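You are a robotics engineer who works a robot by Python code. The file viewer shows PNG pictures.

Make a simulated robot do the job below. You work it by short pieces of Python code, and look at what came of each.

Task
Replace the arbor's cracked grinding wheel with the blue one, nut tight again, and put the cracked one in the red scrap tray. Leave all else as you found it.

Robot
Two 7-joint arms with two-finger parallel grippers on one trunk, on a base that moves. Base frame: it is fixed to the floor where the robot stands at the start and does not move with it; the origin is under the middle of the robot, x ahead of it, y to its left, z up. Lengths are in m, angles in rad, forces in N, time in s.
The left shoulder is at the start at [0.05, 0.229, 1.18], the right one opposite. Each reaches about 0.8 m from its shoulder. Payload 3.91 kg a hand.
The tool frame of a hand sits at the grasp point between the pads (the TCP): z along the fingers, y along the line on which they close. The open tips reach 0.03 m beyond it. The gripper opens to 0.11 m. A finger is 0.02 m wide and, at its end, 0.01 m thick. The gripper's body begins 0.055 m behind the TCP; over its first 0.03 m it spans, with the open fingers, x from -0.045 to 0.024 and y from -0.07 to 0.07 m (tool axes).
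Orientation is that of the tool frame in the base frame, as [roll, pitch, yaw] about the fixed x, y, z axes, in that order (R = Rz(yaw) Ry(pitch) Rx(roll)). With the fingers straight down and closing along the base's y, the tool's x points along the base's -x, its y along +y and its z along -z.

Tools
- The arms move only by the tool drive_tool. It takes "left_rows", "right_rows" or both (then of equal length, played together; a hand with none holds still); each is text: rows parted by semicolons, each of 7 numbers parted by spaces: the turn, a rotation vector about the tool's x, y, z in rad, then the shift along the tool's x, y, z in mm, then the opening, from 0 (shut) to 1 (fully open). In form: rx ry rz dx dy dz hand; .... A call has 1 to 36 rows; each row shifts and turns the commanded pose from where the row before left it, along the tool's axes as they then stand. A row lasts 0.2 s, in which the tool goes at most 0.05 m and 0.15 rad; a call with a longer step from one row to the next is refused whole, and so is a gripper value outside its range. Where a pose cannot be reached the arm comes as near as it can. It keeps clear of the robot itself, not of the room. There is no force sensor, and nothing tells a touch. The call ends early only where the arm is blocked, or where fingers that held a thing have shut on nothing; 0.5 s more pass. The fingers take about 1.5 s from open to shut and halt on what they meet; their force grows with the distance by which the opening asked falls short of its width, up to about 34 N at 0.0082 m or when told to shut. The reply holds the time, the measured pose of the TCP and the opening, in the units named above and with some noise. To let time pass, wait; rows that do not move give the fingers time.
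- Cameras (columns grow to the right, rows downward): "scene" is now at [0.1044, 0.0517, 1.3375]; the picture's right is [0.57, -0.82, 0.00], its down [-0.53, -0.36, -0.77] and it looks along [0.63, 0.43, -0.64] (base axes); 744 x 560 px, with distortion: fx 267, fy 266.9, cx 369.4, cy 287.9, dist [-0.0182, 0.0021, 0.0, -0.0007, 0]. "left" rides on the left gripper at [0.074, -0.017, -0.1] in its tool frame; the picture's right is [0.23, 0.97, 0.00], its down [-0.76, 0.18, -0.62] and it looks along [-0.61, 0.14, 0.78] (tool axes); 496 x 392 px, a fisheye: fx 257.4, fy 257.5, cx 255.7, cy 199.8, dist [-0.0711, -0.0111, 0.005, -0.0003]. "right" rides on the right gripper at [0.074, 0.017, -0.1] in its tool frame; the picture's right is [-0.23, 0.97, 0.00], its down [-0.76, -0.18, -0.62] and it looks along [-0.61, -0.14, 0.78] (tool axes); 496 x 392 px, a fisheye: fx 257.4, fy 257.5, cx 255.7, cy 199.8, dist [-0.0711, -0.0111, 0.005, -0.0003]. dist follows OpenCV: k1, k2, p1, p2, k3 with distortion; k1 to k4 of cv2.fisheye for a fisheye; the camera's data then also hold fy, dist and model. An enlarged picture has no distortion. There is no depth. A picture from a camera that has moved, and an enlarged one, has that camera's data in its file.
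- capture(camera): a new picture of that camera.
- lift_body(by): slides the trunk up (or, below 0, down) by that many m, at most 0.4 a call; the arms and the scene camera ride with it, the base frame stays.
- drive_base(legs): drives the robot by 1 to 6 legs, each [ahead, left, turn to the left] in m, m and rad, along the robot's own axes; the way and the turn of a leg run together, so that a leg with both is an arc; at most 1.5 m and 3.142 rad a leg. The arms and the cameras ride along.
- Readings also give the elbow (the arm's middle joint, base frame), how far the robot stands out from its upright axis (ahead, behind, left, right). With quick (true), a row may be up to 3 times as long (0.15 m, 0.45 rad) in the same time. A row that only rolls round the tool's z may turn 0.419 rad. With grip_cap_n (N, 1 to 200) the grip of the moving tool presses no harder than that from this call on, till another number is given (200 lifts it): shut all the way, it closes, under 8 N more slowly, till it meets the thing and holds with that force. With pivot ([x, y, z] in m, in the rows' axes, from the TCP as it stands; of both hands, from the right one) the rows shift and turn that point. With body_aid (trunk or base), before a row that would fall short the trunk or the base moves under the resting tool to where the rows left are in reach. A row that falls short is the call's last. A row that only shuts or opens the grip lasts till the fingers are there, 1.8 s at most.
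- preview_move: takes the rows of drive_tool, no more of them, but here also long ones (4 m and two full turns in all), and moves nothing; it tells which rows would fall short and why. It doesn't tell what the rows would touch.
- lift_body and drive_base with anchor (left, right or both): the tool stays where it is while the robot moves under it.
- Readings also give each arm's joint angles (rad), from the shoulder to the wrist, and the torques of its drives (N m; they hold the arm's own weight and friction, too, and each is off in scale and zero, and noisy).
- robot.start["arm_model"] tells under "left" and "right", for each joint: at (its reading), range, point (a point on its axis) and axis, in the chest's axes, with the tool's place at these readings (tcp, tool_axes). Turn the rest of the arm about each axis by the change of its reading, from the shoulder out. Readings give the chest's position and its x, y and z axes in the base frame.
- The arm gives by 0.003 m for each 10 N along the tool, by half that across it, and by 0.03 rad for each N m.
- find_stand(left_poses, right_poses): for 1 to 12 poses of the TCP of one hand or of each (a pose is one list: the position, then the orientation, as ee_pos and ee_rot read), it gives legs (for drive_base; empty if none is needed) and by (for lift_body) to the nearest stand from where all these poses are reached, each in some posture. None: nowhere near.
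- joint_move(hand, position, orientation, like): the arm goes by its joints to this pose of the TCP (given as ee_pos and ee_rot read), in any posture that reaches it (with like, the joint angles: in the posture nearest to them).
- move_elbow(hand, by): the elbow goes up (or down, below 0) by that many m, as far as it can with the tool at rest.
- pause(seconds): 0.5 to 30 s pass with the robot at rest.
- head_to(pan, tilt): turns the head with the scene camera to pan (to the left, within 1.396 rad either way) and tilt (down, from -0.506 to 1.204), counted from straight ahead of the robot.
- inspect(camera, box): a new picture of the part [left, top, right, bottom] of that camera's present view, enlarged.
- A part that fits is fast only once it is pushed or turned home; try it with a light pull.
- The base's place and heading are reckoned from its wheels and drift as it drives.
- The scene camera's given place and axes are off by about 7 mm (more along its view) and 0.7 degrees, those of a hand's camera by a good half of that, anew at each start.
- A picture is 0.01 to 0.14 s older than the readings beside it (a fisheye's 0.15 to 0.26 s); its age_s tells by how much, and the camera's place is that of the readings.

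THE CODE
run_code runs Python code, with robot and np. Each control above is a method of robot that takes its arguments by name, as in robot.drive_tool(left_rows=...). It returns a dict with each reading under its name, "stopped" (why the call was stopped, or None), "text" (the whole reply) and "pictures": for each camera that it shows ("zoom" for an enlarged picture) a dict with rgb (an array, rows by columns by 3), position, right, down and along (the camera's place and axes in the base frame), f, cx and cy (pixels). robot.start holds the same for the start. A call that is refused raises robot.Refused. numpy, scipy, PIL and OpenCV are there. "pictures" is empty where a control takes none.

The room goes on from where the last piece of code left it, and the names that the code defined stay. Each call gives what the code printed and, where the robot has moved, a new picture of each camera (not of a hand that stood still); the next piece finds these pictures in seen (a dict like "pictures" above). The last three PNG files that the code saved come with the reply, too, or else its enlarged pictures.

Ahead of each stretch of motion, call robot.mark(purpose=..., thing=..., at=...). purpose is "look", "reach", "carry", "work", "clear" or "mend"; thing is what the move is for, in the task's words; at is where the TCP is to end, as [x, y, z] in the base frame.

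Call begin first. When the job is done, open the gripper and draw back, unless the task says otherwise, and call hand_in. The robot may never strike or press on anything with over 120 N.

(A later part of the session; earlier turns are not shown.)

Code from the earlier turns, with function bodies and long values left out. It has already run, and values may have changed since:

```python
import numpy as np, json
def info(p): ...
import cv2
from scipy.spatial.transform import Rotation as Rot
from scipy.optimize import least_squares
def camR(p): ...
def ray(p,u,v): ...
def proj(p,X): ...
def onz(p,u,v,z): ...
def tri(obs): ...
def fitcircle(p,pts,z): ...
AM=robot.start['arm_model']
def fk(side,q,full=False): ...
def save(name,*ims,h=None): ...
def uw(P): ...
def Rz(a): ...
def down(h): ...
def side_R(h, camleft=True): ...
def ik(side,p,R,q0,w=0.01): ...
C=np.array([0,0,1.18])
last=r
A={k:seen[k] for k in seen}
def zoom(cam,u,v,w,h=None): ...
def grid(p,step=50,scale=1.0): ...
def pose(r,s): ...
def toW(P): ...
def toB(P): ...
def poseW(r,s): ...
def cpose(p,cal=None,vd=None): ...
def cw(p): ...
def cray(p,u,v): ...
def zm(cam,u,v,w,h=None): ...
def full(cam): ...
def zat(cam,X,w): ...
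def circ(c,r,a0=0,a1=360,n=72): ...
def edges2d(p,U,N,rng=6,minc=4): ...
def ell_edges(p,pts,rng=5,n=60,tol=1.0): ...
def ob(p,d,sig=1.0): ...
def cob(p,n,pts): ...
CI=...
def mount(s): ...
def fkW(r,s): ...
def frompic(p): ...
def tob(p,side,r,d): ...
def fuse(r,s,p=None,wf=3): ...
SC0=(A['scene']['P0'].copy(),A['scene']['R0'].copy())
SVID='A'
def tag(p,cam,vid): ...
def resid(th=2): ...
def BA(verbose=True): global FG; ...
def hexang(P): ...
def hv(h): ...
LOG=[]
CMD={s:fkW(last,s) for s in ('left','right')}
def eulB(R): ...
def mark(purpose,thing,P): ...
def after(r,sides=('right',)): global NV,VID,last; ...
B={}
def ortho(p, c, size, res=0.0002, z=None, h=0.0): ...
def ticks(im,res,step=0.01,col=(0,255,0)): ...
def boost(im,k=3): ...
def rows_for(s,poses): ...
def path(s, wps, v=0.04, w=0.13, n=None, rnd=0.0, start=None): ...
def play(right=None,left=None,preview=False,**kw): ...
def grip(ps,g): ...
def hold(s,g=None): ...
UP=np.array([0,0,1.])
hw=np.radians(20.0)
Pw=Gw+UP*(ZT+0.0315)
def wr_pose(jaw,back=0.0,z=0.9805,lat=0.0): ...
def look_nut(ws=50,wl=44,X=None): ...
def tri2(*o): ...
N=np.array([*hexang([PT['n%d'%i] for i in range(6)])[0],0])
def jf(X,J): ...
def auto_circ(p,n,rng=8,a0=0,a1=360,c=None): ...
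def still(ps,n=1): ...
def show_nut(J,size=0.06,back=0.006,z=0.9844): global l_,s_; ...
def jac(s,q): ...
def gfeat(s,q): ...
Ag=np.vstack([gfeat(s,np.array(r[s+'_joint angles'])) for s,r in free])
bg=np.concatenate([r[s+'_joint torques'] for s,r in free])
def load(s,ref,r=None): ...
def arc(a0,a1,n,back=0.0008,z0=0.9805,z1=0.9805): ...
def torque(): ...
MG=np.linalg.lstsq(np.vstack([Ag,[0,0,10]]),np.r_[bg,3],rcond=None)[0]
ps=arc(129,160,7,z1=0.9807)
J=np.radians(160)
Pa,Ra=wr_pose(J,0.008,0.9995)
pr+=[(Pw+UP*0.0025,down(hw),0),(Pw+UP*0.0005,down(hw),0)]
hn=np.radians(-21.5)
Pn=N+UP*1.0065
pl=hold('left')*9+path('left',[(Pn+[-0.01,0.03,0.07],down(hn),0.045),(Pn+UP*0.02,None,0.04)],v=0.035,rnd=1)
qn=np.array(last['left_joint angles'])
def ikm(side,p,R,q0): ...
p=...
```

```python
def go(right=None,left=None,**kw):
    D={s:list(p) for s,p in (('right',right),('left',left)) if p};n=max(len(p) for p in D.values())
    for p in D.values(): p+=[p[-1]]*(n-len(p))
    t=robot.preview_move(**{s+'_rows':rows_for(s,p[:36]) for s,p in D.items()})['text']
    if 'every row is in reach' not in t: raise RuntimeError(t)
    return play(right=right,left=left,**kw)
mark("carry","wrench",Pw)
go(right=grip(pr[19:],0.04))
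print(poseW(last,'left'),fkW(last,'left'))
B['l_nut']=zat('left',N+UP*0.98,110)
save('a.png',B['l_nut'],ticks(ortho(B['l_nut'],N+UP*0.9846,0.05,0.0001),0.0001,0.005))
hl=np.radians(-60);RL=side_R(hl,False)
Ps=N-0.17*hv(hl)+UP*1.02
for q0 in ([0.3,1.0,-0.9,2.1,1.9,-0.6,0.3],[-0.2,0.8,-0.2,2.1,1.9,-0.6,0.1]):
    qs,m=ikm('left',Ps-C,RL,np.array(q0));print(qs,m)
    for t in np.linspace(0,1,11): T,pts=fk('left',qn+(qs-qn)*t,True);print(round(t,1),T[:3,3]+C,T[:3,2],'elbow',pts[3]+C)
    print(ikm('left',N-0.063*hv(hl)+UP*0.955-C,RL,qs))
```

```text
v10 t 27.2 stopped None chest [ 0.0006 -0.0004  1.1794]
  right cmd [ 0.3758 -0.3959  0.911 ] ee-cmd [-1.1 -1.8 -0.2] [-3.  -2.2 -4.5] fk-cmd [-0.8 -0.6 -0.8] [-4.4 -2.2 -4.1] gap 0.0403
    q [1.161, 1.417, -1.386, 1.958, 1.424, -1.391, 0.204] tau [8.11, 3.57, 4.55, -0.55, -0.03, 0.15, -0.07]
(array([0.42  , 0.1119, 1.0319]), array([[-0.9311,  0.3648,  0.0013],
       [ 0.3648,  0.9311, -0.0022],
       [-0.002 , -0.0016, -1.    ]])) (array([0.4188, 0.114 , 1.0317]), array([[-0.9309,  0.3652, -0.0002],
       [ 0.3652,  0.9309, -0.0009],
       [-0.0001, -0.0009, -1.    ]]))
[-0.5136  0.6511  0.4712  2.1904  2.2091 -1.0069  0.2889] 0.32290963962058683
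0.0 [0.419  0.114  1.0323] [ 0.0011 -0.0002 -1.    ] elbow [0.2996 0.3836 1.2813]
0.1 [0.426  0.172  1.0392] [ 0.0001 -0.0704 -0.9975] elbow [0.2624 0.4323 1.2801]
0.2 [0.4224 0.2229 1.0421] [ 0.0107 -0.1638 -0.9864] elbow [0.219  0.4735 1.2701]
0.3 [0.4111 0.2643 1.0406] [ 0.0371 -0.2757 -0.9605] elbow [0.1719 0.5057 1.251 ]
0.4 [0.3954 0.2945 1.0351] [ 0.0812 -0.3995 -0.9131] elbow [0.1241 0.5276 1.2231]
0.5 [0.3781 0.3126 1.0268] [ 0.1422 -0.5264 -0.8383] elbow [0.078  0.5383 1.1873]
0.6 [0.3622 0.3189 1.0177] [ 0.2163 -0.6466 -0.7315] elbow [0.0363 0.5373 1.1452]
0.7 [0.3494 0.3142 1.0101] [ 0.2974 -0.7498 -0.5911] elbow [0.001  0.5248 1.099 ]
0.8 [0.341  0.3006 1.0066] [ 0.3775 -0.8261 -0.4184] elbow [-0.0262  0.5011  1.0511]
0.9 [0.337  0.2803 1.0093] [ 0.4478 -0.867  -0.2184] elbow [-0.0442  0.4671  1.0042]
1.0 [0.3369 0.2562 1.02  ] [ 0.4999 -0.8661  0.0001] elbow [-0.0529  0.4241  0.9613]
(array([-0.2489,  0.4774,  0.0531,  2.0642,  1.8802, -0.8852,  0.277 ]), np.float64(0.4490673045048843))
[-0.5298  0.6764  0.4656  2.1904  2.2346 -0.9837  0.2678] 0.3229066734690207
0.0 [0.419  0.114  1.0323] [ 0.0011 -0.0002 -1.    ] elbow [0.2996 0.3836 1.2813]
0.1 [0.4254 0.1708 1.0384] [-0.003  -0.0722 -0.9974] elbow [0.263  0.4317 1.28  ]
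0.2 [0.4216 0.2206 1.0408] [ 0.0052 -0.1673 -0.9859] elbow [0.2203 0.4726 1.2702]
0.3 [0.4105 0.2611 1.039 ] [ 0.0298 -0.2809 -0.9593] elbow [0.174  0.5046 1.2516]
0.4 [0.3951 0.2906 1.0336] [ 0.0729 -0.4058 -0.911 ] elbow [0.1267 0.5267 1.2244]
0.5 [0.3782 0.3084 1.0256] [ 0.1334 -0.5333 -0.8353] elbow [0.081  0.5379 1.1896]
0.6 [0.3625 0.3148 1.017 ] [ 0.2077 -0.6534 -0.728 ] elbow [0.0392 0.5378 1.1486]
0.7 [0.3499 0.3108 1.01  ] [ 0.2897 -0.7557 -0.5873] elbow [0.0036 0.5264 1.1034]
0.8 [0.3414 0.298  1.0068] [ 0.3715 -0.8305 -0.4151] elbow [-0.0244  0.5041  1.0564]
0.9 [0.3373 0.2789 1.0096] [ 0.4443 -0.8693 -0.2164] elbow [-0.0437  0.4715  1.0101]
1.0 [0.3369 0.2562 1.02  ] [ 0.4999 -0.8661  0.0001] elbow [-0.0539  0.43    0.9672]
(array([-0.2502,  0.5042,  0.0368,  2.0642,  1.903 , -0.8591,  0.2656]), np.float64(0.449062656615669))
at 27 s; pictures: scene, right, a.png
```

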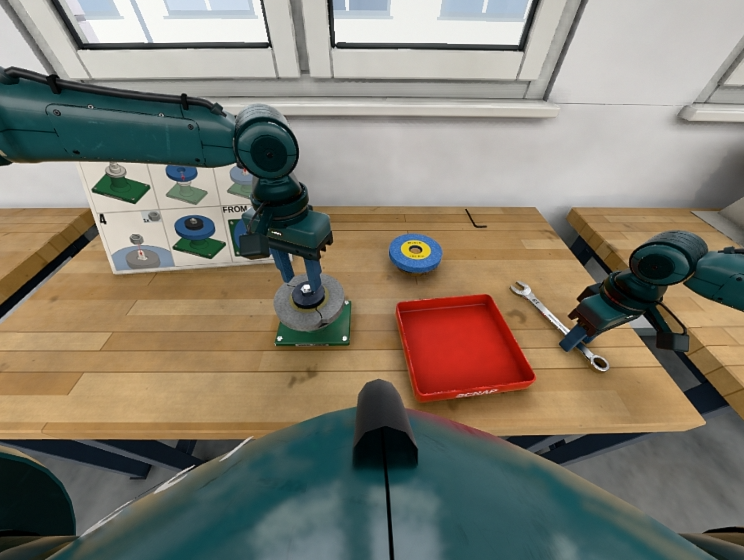

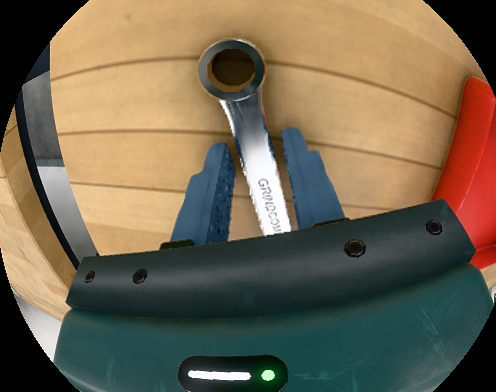

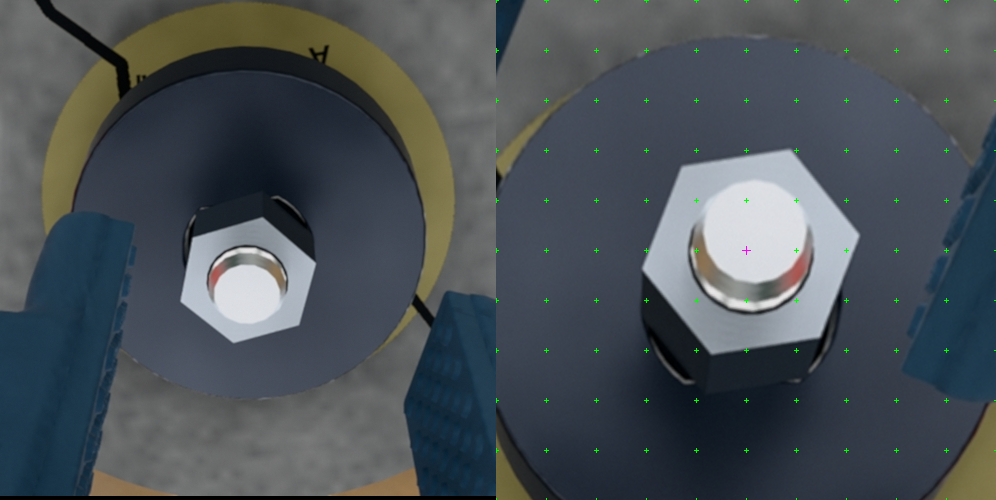

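```python
qs,e=ik('left',Ps-C,RL,np.array([-0.45,0.8,0.25,2.19,2.3,-0.85,0.2]));print(qs,e)
mark("reach","cracked wheel",N-0.063*hv(hl)+UP*0.955)
r=robot.joint_move(hand='left',position=toB(Ps).tolist(),orientation=eulB(RL),like=qs.tolist())
CMD['left']=(Ps.copy(),RL.copy());after(r,('left',))
assert not r['stopped']
hn=np.radians(-81.5);OFF=np.array([0.0008,0,0.0])
mark("reach","nut",Pn)
go(right=still(path('right',[(Pw+UP*0.06,None,0.04),(Pw+[0.01,0.1,0.13],down(0.0),None),(Pn+OFF+[0,-0.04,0.05],down(hn+0.08),None),(Pn+OFF+UP*0.016,down(hn),0.036)],v=0.042,w=0.14,rnd=0.8)))
def rnut(z=0.9846,size=0.05,w=80):
    p=zat('right',N+UP*z,w);P,R=CMD['right'];h=np.arctan2(-R[1,0],-R[0,0]);Pt,_=frompic(p)
    return p,ticks(ortho(p,[Pt[0],Pt[1],z],size,0.0001,h=h),0.0001,0.005)
p,o=rnut();save('a.png',p,o,zat('left',N+UP*0.98,70))
```

```text
[-0.5836  0.7585  0.4505  2.1905  2.3238 -0.912   0.1925] 3.439295878334235e-05
Traceback (most recent call last):
  File "code32", line 4, in <module>
    r=robot.joint_move(hand='left',position=toB(Ps).tolist(),orientation=eulB(RL),like=qs.tolist())
Refused: it found no way there; nothing moved
at 27 s; pictures: scene
```

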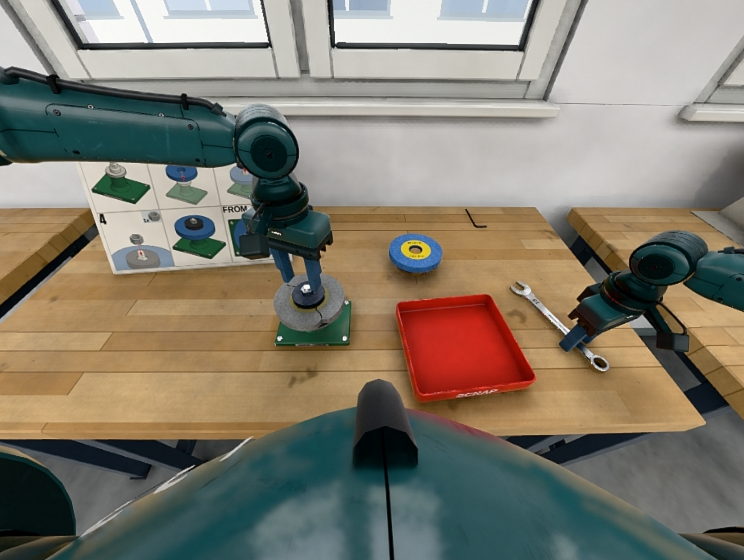

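```python
print(robot.preview_move(left_rows="0 0 0 0 0 0 0.37")['text'])
print(robot.preview_move(left_rows="0 0 0 0 0 10 0.37")['text'])
CMD['left']=(np.array([0.4203,0.1122,1.0318]),down(np.radians(-21.5)))
def jpath(s,q0,q1,n,g):
    out=[]
    for t in np.linspace(0,1,n+1)[1:]:
        T=fk(s,q0+(q1-q0)*t);U,_,Vt=np.linalg.svd(T[:3,:3]);out.append((T[:3,3]+C,U@Vt,g))
    return out
wp=jpath('left',qn,qs,8,0.04);wp[-1]=(Ps,RL,0.04)
wp[0]=(wp[0][0]+UP*0.012,)+wp[0][1:]
pl=path('left',wp,v=0.042,w=0.14)
Ppin=N-0.063*hv(hl)+UP*0.955
play(left=pl,preview=True)
play(left=pl+path('left',[(Ppin-0.05*hv(hl),None,None),(Ppin,None,None),(Ppin+UP*0.06,None,None)],start=pl[-1]),preview=True)
```

```text
every row is in reach
every row is in reach
15 rows: every row is in reach
21 rows: every row is in reach
at 27 s; pictures: scene
```

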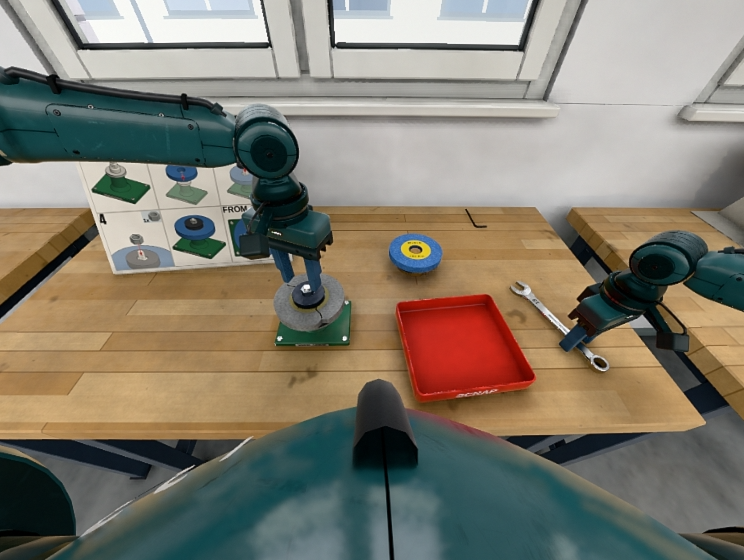

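```python
hn=np.radians(-81.5);OFF=np.array([0.0008,0,0.0])
pr=still(path('right',[(Pw+UP*0.06,None,0.04),(Pw+[0.01,0.1,0.13],down(0.0),None),(Pn+OFF+[0,-0.04,0.05],down(hn+0.08),None),(Pn+OFF+UP*0.016,down(hn),0.036)],v=0.042,w=0.14,rnd=0.8))
mark("reach","nut",Pn)
go(right=pr,left=pl)
def rnut(z=0.9846,size=0.05,w=80):
    p=zat('right',N+UP*z,w);P,R=CMD['right'];h=np.arctan2(-R[1,0],-R[0,0]);Pt,_=frompic(p)
    return p,ticks(ortho(p,[Pt[0],Pt[1],z],size,0.0001,h=h),0.0001,0.005)
p,o=rnut();save('a.png',p,o,zat('left',N+UP*0.98,70))
```

```text
v11 t 31.0 stopped None chest [0.0015 0.0007 1.1798]
  right cmd [0.4227 0.109  1.0225] ee-cmd [ 0.4  0.3 -0.7] [-5.  -0.1 -3.2] fk-cmd [-0.6  1.  -0.6] [-3.5  0.  -4.2] gap 0.0373
    q [1.576, -0.089, -1.473, 1.33, 1.552, -1.67, 2.845] tau [14.08, 1.0, 4.83, -0.66, -0.12, 0.22, -0.02]
  left cmd [0.3369 0.2562 1.02  ] ee-cmd [-1.   0.5  1.2] [-2.9 -0.5 -2. ] fk-cmd [-1.   1.4  1.2] [-3.3 -1.1 -1.2] gap 0.0415
    q [-0.675, 0.88, 0.447, 2.19, 2.487, -0.824, 0.054] tau [1.87, 6.59, 4.63, 3.6, 0.84, -0.05, 0.06]
at 31 s; pictures: scene, right, left, a.png
```

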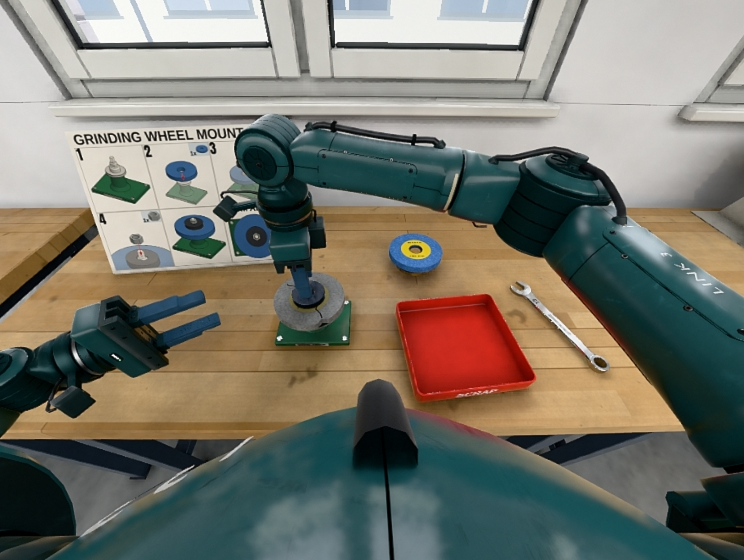

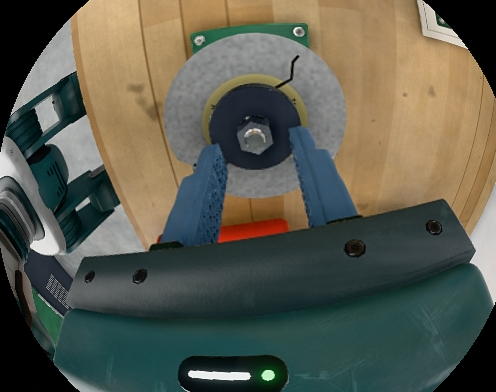

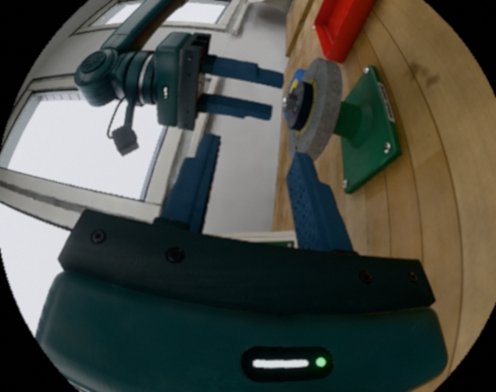

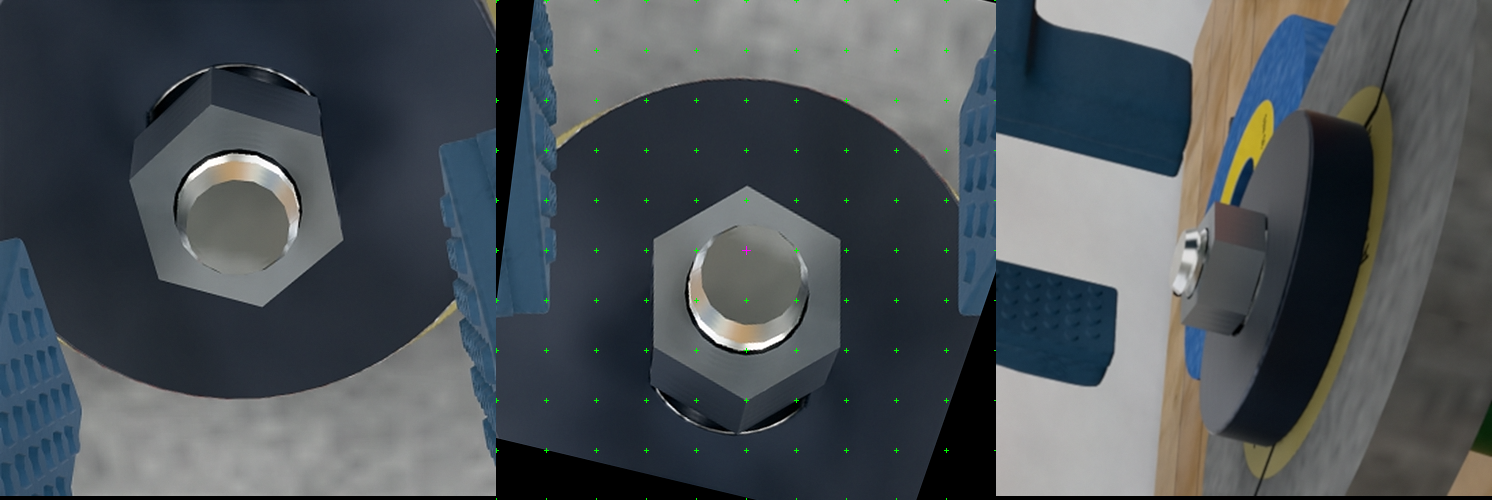

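```python
after(robot.pause(seconds=0.5),('right','left'))
p,o=rnut()
def lview(X,w=70,size=0.07,res=0.00014):
    # upright side view from the left camera, ticks in the vertical plane through X
    p=zat('left',X,w);P,_=cpose(p);d=(X-P)*[1,1,0];d/=np.linalg.norm(d);rt=np.cross(d,UP)
    n=int(size/res);g=(np.arange(n)-n/2+.5)*res;a,b=np.meshgrid(-g,g,indexing='ij')
    uv=proj(cw(p),X+a.reshape(-1,1)*UP+b.reshape(-1,1)*rt).reshape(n,n,2).astype(np.float32)
    return ticks(cv2.remap(p['rgb'],uv[...,0],uv[...,1],cv2.INTER_CUBIC),res,0.005)
save('a.png',o,lview(N+UP*0.985))
B['r11']=zat('right',N+UP*0.965,200);B['l11']=zat('left',N+UP*0.93,150)
for n in ('ft','go'):
    e=auto_circ(B['r11'],n,5,20,180);print(n,len(e),fitcircle(cw(B['r11']),e,CI[n][2]),CI[n])
save('b.png',B['r11'],B['l11'])
```

```text
v12 t 31.5 stopped None chest [0.0015 0.0007 1.1798]
  right cmd [0.4227 0.109  1.0225] ee-cmd [ 0.2  0.  -0.6] [-1.3 -4.8 -2.1] fk-cmd [-0.4  0.9  0. ] [-0.8 -2.2 -1.4] gap 0.0373
    q [1.576, -0.087, -1.471, 1.333, 1.55, -1.669, 2.843] tau [14.15, 1.03, 5.0, -0.67, 0.04, 0.09, 0.01]
  left cmd [0.3369 0.2562 1.02  ] ee-cmd [-0.9  0.9  1.1] [-2.9 -0.5 -2. ] fk-cmd [-0.8  1.8  1.7] [-3.5 -0.9 -0.2] gap 0.0415
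    q [-0.675, 0.88, 0.449, 2.19, 2.487, -0.824, 0.056] tau [1.63, 6.64, 4.35, 3.84, 0.79, 0.07, 0.01]
ft 59 (array([0.4215, 0.1084]), np.float64(0.02917263865783775), np.float64(0.00043133528622404883)) [0.4214 0.1089 0.9748 0.0287]
go 60 (array([0.4216, 0.1087]), np.float64(0.06280706168315253), np.float64(0.0001706393228184049)) [0.4215 0.1089 0.963  0.0625]
at 32 s; pictures: scene, a.png, b.png
```

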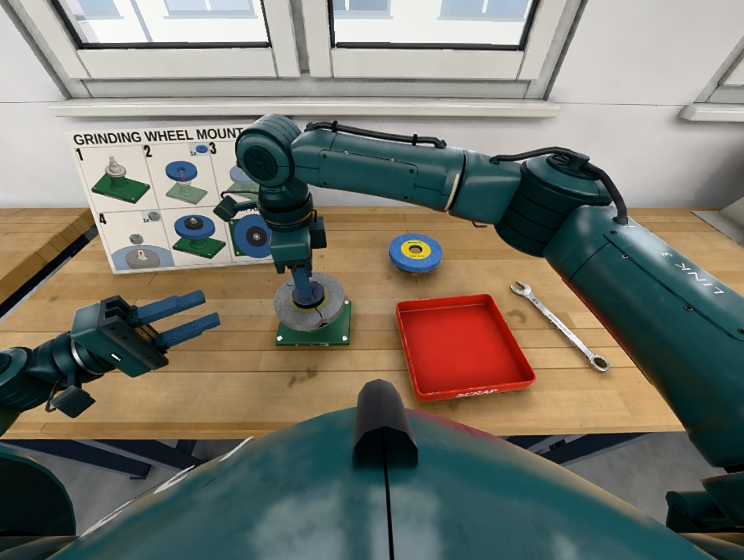

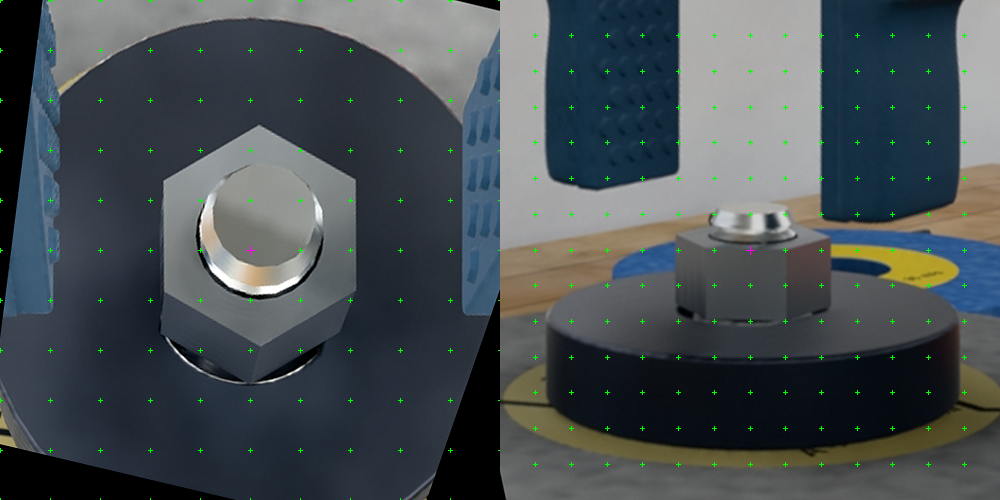

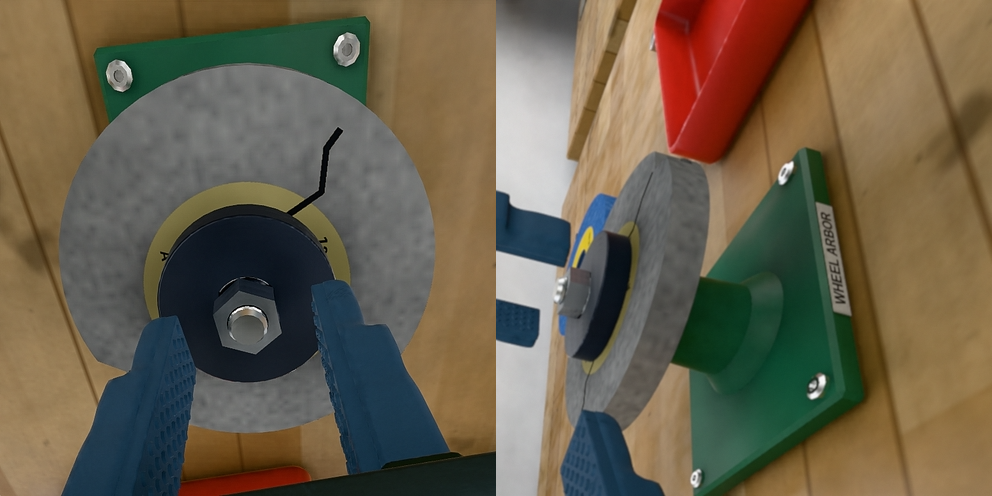

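```python
ob(B['r11'],dict(FL=(119,75),BL=(346,48),c2=(339,129),c2a=(327,148)),0.8);ob(B['l11'],dict(FL=(320,385),FR=(289,172),BL=(200,478),c1=(157,172)),1.0);ob(A['l_arb'],dict(BL=(449,351)))
cob(B['r11'],'go',auto_circ(B['r11'],'go',4,20,180));cob(B['r11'],'ft',auto_circ(B['r11'],'ft',4,230,330))
def o2p(p,c,size,res,h,uv):
    n=int(size/res);X=np.array(c)+(n/2-.5-uv[1])*res*hv(h)+(n/2-.5-uv[0])*res*hv(h+np.pi/2);return proj(cw(p),X)[0]
Pt,_=frompic(p)
ob(p,{k:o2p(p,[Pt[0],Pt[1],0.9846],0.05,0.0001,hn,uv) for k,uv in dict(m0=(259,125),m1=(164,181),m2=(165,291),m3=(260,346),m4=(356,290),m5=(355,179)).items()},1.2)
ob(B['l_nut'],dict(m0=(181,301),m1=(234,343),m2=(299,325),m3=(316,262),m4=(262,217),m5=(194,237)),1.0)
BA();resid()
```

```text
rms [0.4  0.32 0.39 0.59] FG [0.0098 0.0005 0.0297]
scene [ 0.02    0.0091 -0.0012 -0.0052 -0.0004 -0.0052]
left [-0.003   0.0105  0.0039 -0.0015  0.002   0.0021]
right [-0.0047  0.0014  0.001  -0.0011  0.0047  0.0088]
BL [0.4637 0.1706 0.8948]
E [ 0.439  -0.3722  0.8889]
FL [0.3779 0.1695 0.8942]
FR [0.3791 0.0474 0.8943]
T3 [ 0.7414 -0.1082  0.8797]
T4 [0.3192 0.1973 0.8796]
T6 [0.4401 0.2455 0.8797]
c1 [0.3747 0.081  0.9639]
c1a [0.3842 0.0844 0.9641]
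c1b [0.3935 0.0931 0.9634]
c2 [0.4511 0.1547 0.9638]
c2a [0.4478 0.1506 0.9639]
m0 [0.4233 0.0977 0.9857]
m1 [0.4318 0.1046 0.9858]
m2 [0.4301 0.1154 0.9857]
m3 [0.4199 0.1193 0.9854]
m4 [0.4113 0.1124 0.9856]
m5 [0.413  0.1017 0.9858]
n0 [0.4328 0.109  0.9854]
n1 [0.4272 0.1185 0.9854]
n2 [0.4165 0.1185 0.9847]
n3 [0.4111 0.109  0.9852]
n4 [0.4165 0.0994 0.9853]
n5 [0.4273 0.0994 0.9854]
ring [ 0.3286 -0.4121  0.8925]
stud [0.4215 0.1087 0.99  ]
bb [ 0.6041 -0.1094  0.9237  0.0163]
bl [ 0.604  -0.1095  0.9238  0.0351]
bo [ 0.6038 -0.1093  0.9237  0.0625]
ft [0.4214 0.1089 0.9756 0.0286]
go [0.4216 0.1089 0.9638 0.0624]
at 32 s; pictures: none, as the robot has not moved
```

```python
ZT=0.8797;N=np.array([0.4216,0.1087,0]);NC=np.array([0.4220,0.1083,0])
def roll(h0,h1,z0,z1,g,n=None,g0=None):
    n=n or int(np.ceil(abs(h1-h0)/0.41));return [(NC+UP*z,down(h),g) for h,z in zip(np.linspace(h0,h1,n+1)[1:],np.linspace(z0,z1,n+1)[1:])]
zn=1.0075;ST=np.radians(300);PITCH=0.00175
mark("reach","nut",NC+UP*zn)
go(right=grip(path('right',[(NC+UP*zn,down(hn),0.03)],v=0.008),0))
mark("work","nut",NC+UP*zn)
go(right=roll(hn,hn+ST,zn,zn+PITCH*5/6,0));zn+=PITCH*5/6;turned=38.5+300
p,o=rnut(0.9857+0.0015);save('a.png',o,lview(N+UP*0.985))
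```

```text
v13 t 33.0 stopped None chest [0.0014 0.0008 1.1798]
  right cmd [0.422  0.1083 1.0075] ee-cmd [ 0.1  1.8 -0.7] [-2.1  0.3  1.9] fk-cmd [-0.9  1.6 -1.4] [-4.  -0.2 -0. ] gap 0.0182
    q [1.548, -0.086, -1.491, 1.339, 1.529, -1.649, 2.845] tau [14.8, 1.28, 4.97, -1.23, -0.28, 0.16, 0.04]
v14 t 36.1 stopped None chest [ 0.0006 -0.0002  1.1814]
  right cmd [0.422  0.1083 1.009 ] ee-cmd [ 0.7  0.8 -0.9] [ 0.6 -3.3  2. ] fk-cmd [-0.2  0.9 -2.8] [ 0.7 -2.5  2.5] gap 0.0181
    q [1.564, -0.08, -1.51, 1.344, 1.548, -1.628, -2.393] tau [15.76, 1.05, 5.67, -0.54, -0.13, -0.31, -0.04]
at 36 s; pictures: scene, right, a.png
```

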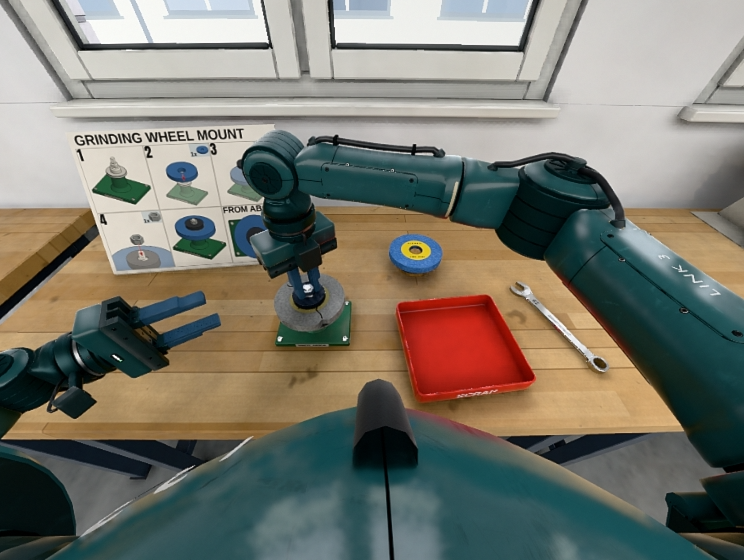

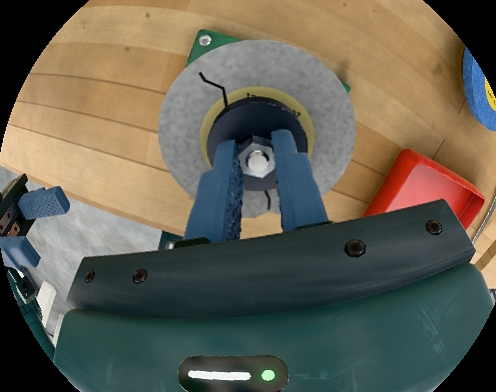

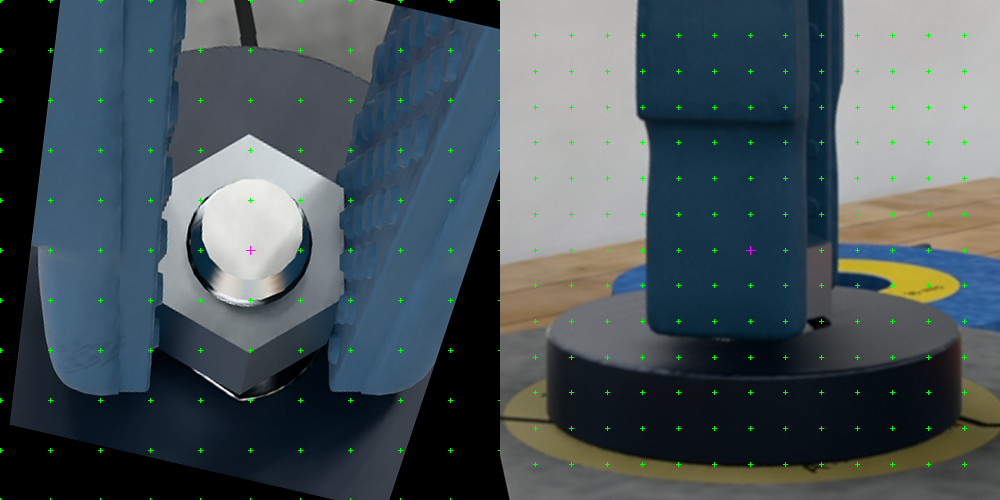

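```python
for v,r,c in LOG:
    print(v,((toW(r['chest position'])-C)*1e3).round(1),'L',((poseW(r,'left')[0]-fkW(r,'left')[0])*1e3).round(1),'R',((poseW(r,'right')[0]-fkW(r,'right')[0])*1e3).round(1),r['trunk travel left (down, up)'])
def tag(p,cam,vid):
    p=dict(p);p['cam']=cam;p['vid']=(vid,cam)
    if cam=='scene': p['P0'],p['R0']=SC0[0]+UP*(p['position'][2]-SC0[0][2]),SC0[1];p['vid']=(SVID,cam)
    else:
        P,R=fuse(last,cam,p);m,M=mount(cam);p['P0']=P+R@m;p['R0']=R@M
    return p
def fkW(r,s):
    T=fk(s,np.array(r[s+'_joint angles'],float));U,_,Vt=np.linalg.svd(T[:3,:3]);return T[:3,3]+UP*(r['chest position'][2]+0.0004),U@Vt
GO=0.031
def back_stroke(h_from,h_to,z): return hold('right',GO)+grip(roll(h_from,h_to,z,z,GO),0)
def stroke_off():
    global zn,turned
    mark("work","nut",NC+UP*(zn+PITCH*5/6))
    go(right=back_stroke(hn+ST,hn,zn)+roll(hn,hn+ST,zn,zn+PITCH*5/6,0));zn+=PITCH*5/6;turned+=300
def sview(X,cam='scene',w=44,size=0.05,res=0.0001):
    p=zat(cam,X,w);P,_=cpose(p);d=(X-P)*[1,1,0];d/=np.linalg.norm(d);rt=np.cross(d,UP)
    n=int(size/res);g=(np.arange(n)-n/2+.5)*res;a,b=np.meshgrid(-g,g,indexing='ij')
    uv=proj(cw(p),X+a.reshape(-1,1)*UP+b.reshape(-1,1)*rt).reshape(n,n,2).astype(np.float32)
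    return ticks(cv2.remap(p['rgb'],uv[...,0],uv[...,1],cv2.INTER_CUBIC),res,0.005)
stroke_off();stroke_off()
p,o=rnut(0.9855+turned/360*PITCH);save('a.png',o,lview(N+UP*0.985),zat('scene',N+UP*0.985,44))
```

```text
v1 [ 1.7  0.1 -0.6] L [ 0.1 -0.3  1.2] R [ 1.3 -0.2 -0.6] [-0.4, 0.103]
v2 [ 1.8  0.1 -0.6] L [ 0.1 -0.2  1.2] R [ 1.1 -1.6  0.7] [-0.4, 0.103]
v3 [ 1.9  0.1 -0.9] L [ 0.2 -0.2  1.1] R [ 1.1 -0.4 -0.1] [-0.4, 0.103]
v4 [ 1.9  0.  -0.9] L [ 0.2 -0.3  1.2] R [ 0.3  0.1 -0.5] [-0.4, 0.103]
v5 [ 1.9 -0.1 -0.9] L [ 0.2 -0.3  1.2] R [ 0.4 -1.   0.6] [-0.4, 0.103]
v6 [ 0.7 -1.2  0. ] L [ 1.  -0.9 -0.2] R [ 1.4 -0.6 -0.1] [-0.4, 0.103]
v7 [ 0.5 -1.2  0. ] L [ 0.8 -0.9 -0.1] R [ 0.5  0.2 -0. ] [-0.4, 0.103]
v8 [ 0.6 -0.4 -0.6] L [ 0.2 -0.3 -0.2] R [ 0.9 -1.1  0.1] [-0.4, 0.103]
v9 [ 0.9 -0.2 -0.6] L [ 1.4 -1.9 -0.6] R [ 1.  -0.1 -0.2] [-0.4, 0.103]
v10 [ 0.6 -0.4 -0.6] L [ 1.1 -2.1  0.2] R [-0.3 -1.2  0.6] [-0.4, 0.103]
v11 [ 1.5  0.7 -0.2] L [-0.  -0.9 -0. ] R [ 1.1 -0.7 -0.1] [-0.4, 0.103]
v12 [ 1.5  0.7 -0.2] L [-0.1 -0.9 -0.6] R [ 0.6 -0.9 -0.6] [-0.4, 0.103]
v13 [ 1.4  0.8 -0.2] L [-0.1 -0.9 -0.5] R [1.  0.2 0.7] [-0.4, 0.103]
v14 [ 0.6 -0.2  1.4] L [0.3 0.3 1.5] R [ 1.  -0.1  1.9] [-0.4, 0.103]
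v15 t 43.0 stopped None chest [ 0.0003 -0.0005  1.181 ]
  right cmd [0.422  0.1083 1.0104] ee-cmd [-0.8  0.9  0.3] [0.  2.6 0. ] fk-cmd [-0.   0.3  0.1] [-1.  -0.5 -1.4] gap 0.0181
    q [1.566, -0.08, -1.503, 1.342, 1.55, -1.637, -2.391] tau [13.83, 0.4, 4.53, -1.03, -0.23, 0.14, -0.03]
v16 t 49.8 stopped None chest [ 0.0002 -0.0007  1.1837]
  right cmd [0.422  0.1083 1.0119] ee-cmd [ 0.7  0.4 -0.7] [0.3 5.4 1. ] fk-cmd [-0.9  0.8  0.1] [-2.   4.8  3.1] gap 0.0181
    q [1.567, -0.082, -1.508, 1.339, 1.557, -1.634, -2.396] tau [14.31, 1.24, 4.77, -1.61, -0.38, 0.22, -0.08]
at 50 s; pictures: scene, right, a.png
```

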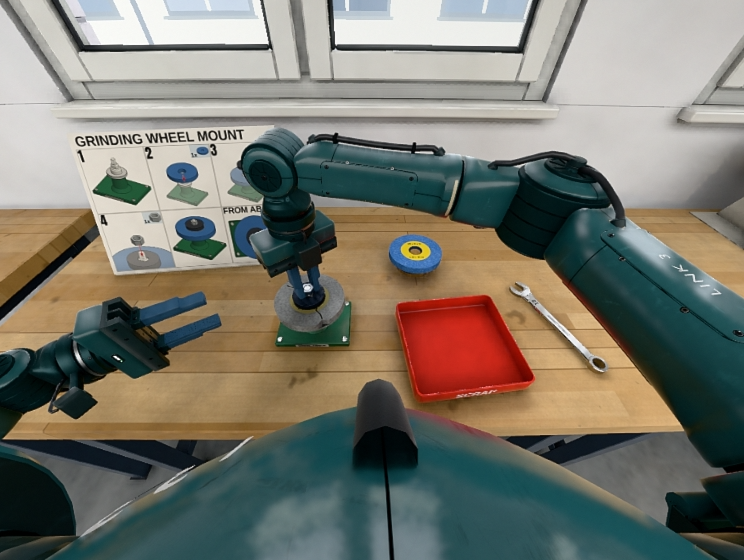

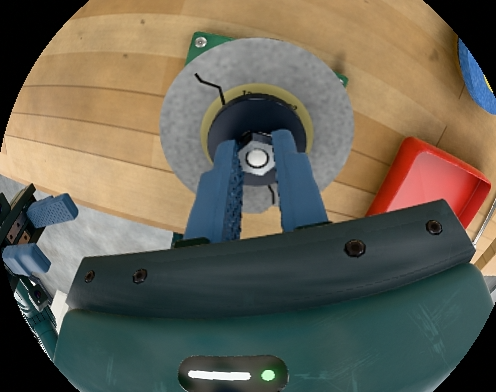

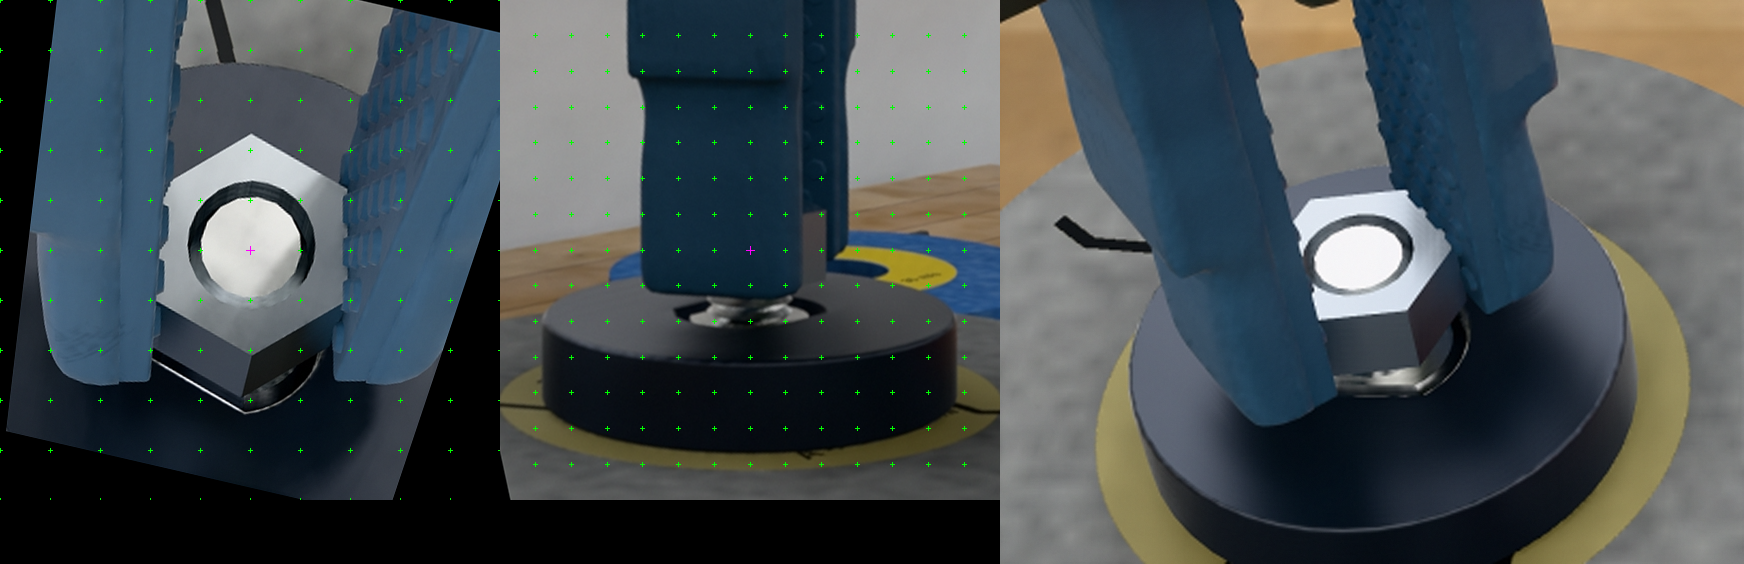

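```python
for i in range(4): stroke_off()
print(turned,turned/360*PITCH,poseW(last,'left')[0])
p,o=rnut(0.9855+turned/360*PITCH);save('a.png',o,lview(N+UP*0.985),zat('scene',N+UP*0.985,44))
```

```text
v17 t 56.9 stopped None chest [ 0.0004 -0.0007  1.1841]
  right cmd [0.422  0.1083 1.0133] ee-cmd [ 1.2  1.3 -1.3] [-1.2  4.1  0. ] fk-cmd [-0.9 -0.  -0.1] [-2.2  5.1  0.4] gap 0.0181
    q [1.56, -0.08, -1.497, 1.342, 1.548, -1.644, -2.393] tau [14.8, 1.66, 5.09, -1.02, -0.47, 0.18, -0.04]
v18 t 64.0 stopped None chest [ 0.0004 -0.0001  1.1813]
  right cmd [0.422  0.1083 1.0148] ee-cmd [ 0.3 -0.5 -1.6] [-1.2  4.1  1. ] fk-cmd [-0.6  0.7 -1.1] [-1.2  3.2  3. ] gap 0.0181
    q [1.569, -0.082, -1.497, 1.339, 1.555, -1.644, -2.396] tau [14.5, 0.56, 5.08, -0.67, -0.09, 0.06, -0.01]
v19 t 71.2 stopped None chest [ 0.001  -0.0012  1.1827]
  right cmd [0.422  0.1083 1.0163] ee-cmd [ 0.5  1.2 -1.2] [-1.2  4.1 -2. ] fk-cmd [-0.4  1.  -0.7] [-1.7  2.7 -0.8] gap 0.0181
    q [1.562, -0.084, -1.487, 1.337, 1.545, -1.653, -2.393] tau [14.53, 0.69, 4.77, -0.67, -0.06, 0.17, -0.06]
v20 t 78.1 stopped None chest [ 0.0015 -0.0013  1.1816]
  right cmd [0.422  0.1083 1.0177] ee-cmd [-0.1 -2.  -1.5] [-3.9  5.8  7. ] fk-cmd [-0.3  0.6 -0.1] [-3.5  6.4  5.8] gap 0.0181
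    q [1.578, -0.084, -1.496, 1.333, 1.566, -1.649, -2.402] tau [15.64, 1.42, 4.64, -0.81, -0.67, 0.16, -0.04]
2138.5 0.010395486111111112 [0.3352 0.2575 1.0212]
at 78 s; pictures: scene, right, a.png
```

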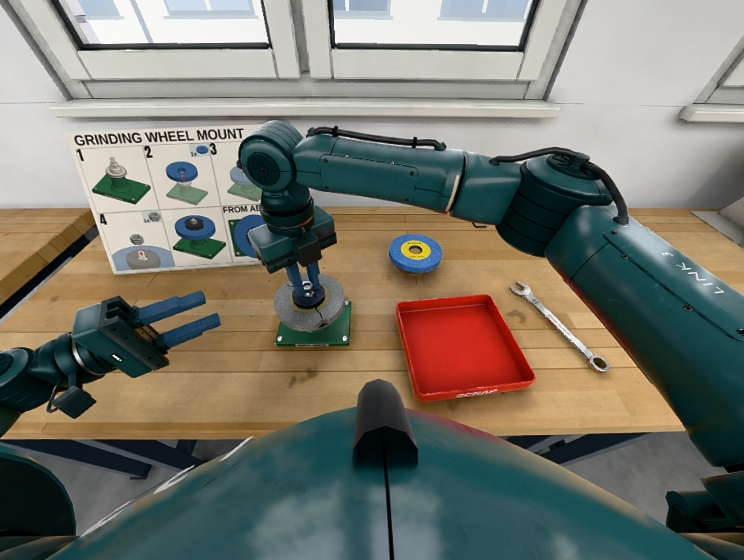

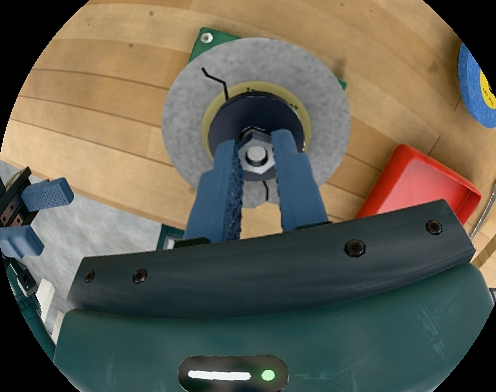

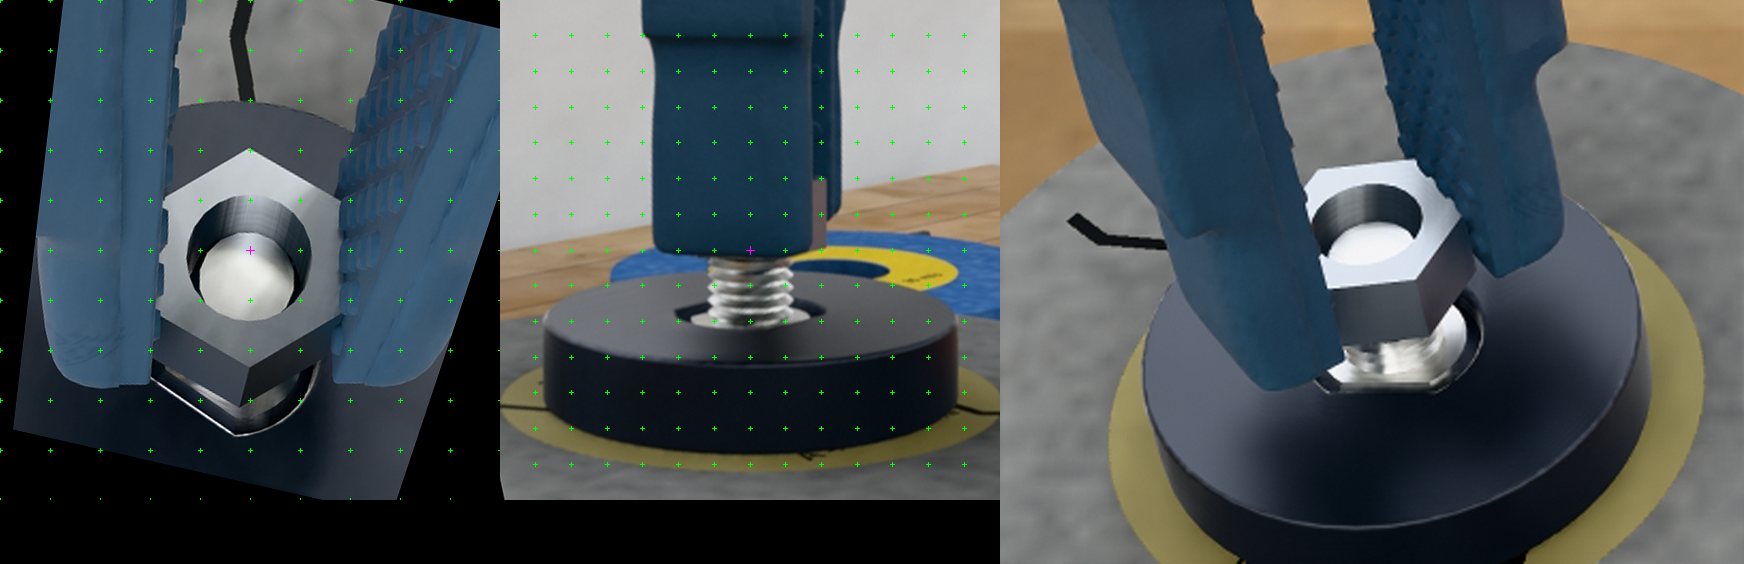

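```python
PITCH=0.0015
def zfor(t): return 1.0075+(t-38.5)/360*PITCH
def stroke_off(pull=0.0):
    global turned
    z0=zfor(turned);z1=zfor(turned+300)+pull
    mark("work","nut",NC+UP*z1)
    go(right=hold('right',GO)+grip(roll(hn+ST,hn,CMD['right'][0][2],z0,GO),0)+roll(hn,hn+ST,z0,z1,0));turned+=300
def nutpics():
    p,o=rnut(0.9855+turned/360*PITCH);save('a.png',o,lview(N+UP*0.985),zat('scene',N+UP*0.985,44));print(turned,turned/360*PITCH)
stroke_off();ref=last;stroke_off(0.0015);load('right',ref);nutpics()
```

```text
v21 t 85.0 stopped None chest [ 0.0025 -0.0006  1.1815]
  right cmd [0.422  0.1083 1.0175] ee-cmd [-0.4 -2.1 -1.2] [-0.2  1.2  2. ] fk-cmd [-0.2 -0.4 -0.5] [-2.8  0.5 -1.4] gap 0.0181
    q [1.569, -0.08, -1.487, 1.342, 1.55, -1.655, -2.391] tau [14.1, 0.66, 5.13, -0.7, -0.03, 0.12, -0.03]
v22 t 91.9 stopped None chest [0.0014 0.0002 1.1807]
  right cmd [0.422  0.1083 1.0203] ee-cmd [ 0.8  1.4 -1.3] [-3.1  1.4  4.1] fk-cmd [-0.1  1.1 -0.1] [-0.8 -0.9  2.2] gap 0.0181
    q [1.578, -0.084, -1.485, 1.337, 1.557, -1.656, -2.395] tau [14.42, 0.41, 5.42, -0.87, -0.06, 0.12, -0.02]
  hand pushes with [0.8 1.5 1. ] N [-0.3   0.12 -0.01] Nm
2738.5 0.011410416666666666
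at 92 s; pictures: scene, a.png
```

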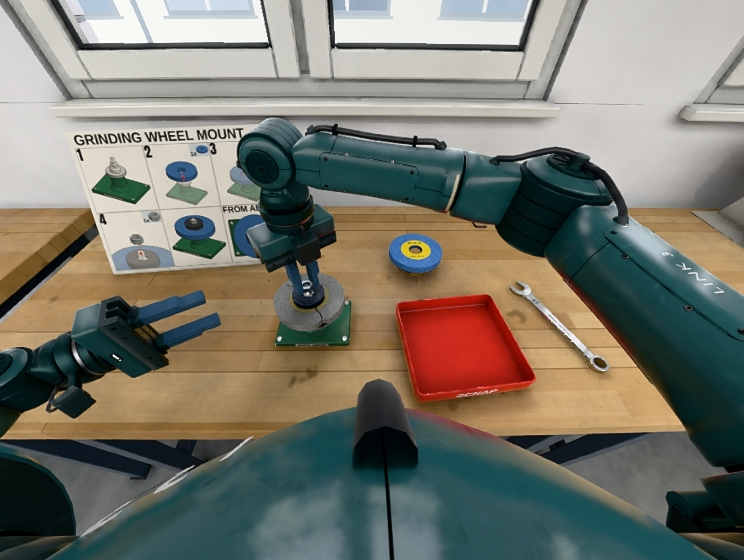

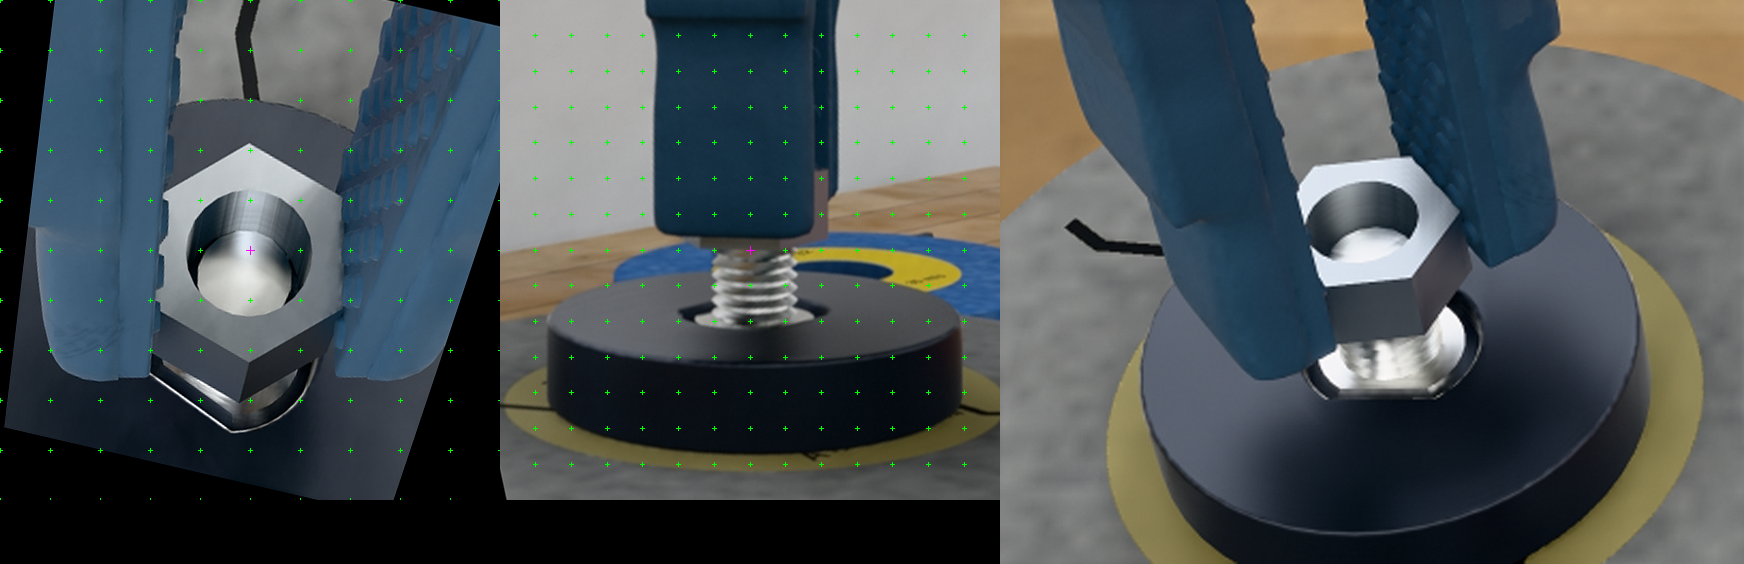

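```python
PITCH=0.00175;h1=hn+ST
Pnut=np.array([0.35,-0.015,0.9147])
mark("carry","nut",Pnut)
go(right=[(NC+UP*z,down(h1),0) for z in (1.023,1.027)]);F=load('right',ref)
assert F[2]<9 and poseW(last,'right')[0][2]>1.0235
go(right=path('right',[(NC+UP*1.04,None,0),(Pnut*[1,1,0]+UP*1.03,None,0),(Pnut+UP*0.012,None,0)],v=0.035,rnd=0.7)+[(Pnut+UP*z,down(h1),0) for z in (0.004,0.001,0)])
load('right',ref)
save('a.png',zat('scene',Pnut*[1,1,0]+UP*0.885,44),zat('scene',N+UP*0.98,44))
```

```text
v23 t 92.5 stopped None chest [0.0014 0.0002 1.1807]
  right cmd [0.422  0.1083 1.027 ] ee-cmd [ 2.4  0.2 -0.5] [-3.1  1.4  1.1] fk-cmd [ 0.2  0.3 -0.1] [-2.7 -1.  -1.1] gap 0.0181
    q [1.588, -0.084, -1.475, 1.335, 1.564, -1.669, -2.393] tau [14.83, -0.22, 5.25, -0.56, 0.05, 0.03, 0.0]
  hand pushes with [-0.3  2.6  1.4] N [-0.58  0.03 -0.03] Nm
v24 t 95.1 stopped None chest [ 0.0006 -0.0004  1.1795]
  right cmd [ 0.35   -0.015   0.9147] ee-cmd [ 0.9 -1.  -1. ] [-3.1  1.4  1.1] fk-cmd [-0.4 -0.5 -0.8] [-3.4  0.4 -1.5] gap 0.0181
    q [1.393, 0.344, -1.642, 1.948, 1.367, -1.515, -2.196] tau [12.52, 0.06, 4.53, 0.35, -0.11, 0.24, -0.02]
  hand pushes with [-0.6  0.5 -1.4] N [ 0.02 -0.21 -0.01] Nm
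at 95 s; pictures: scene, right, a.png
```

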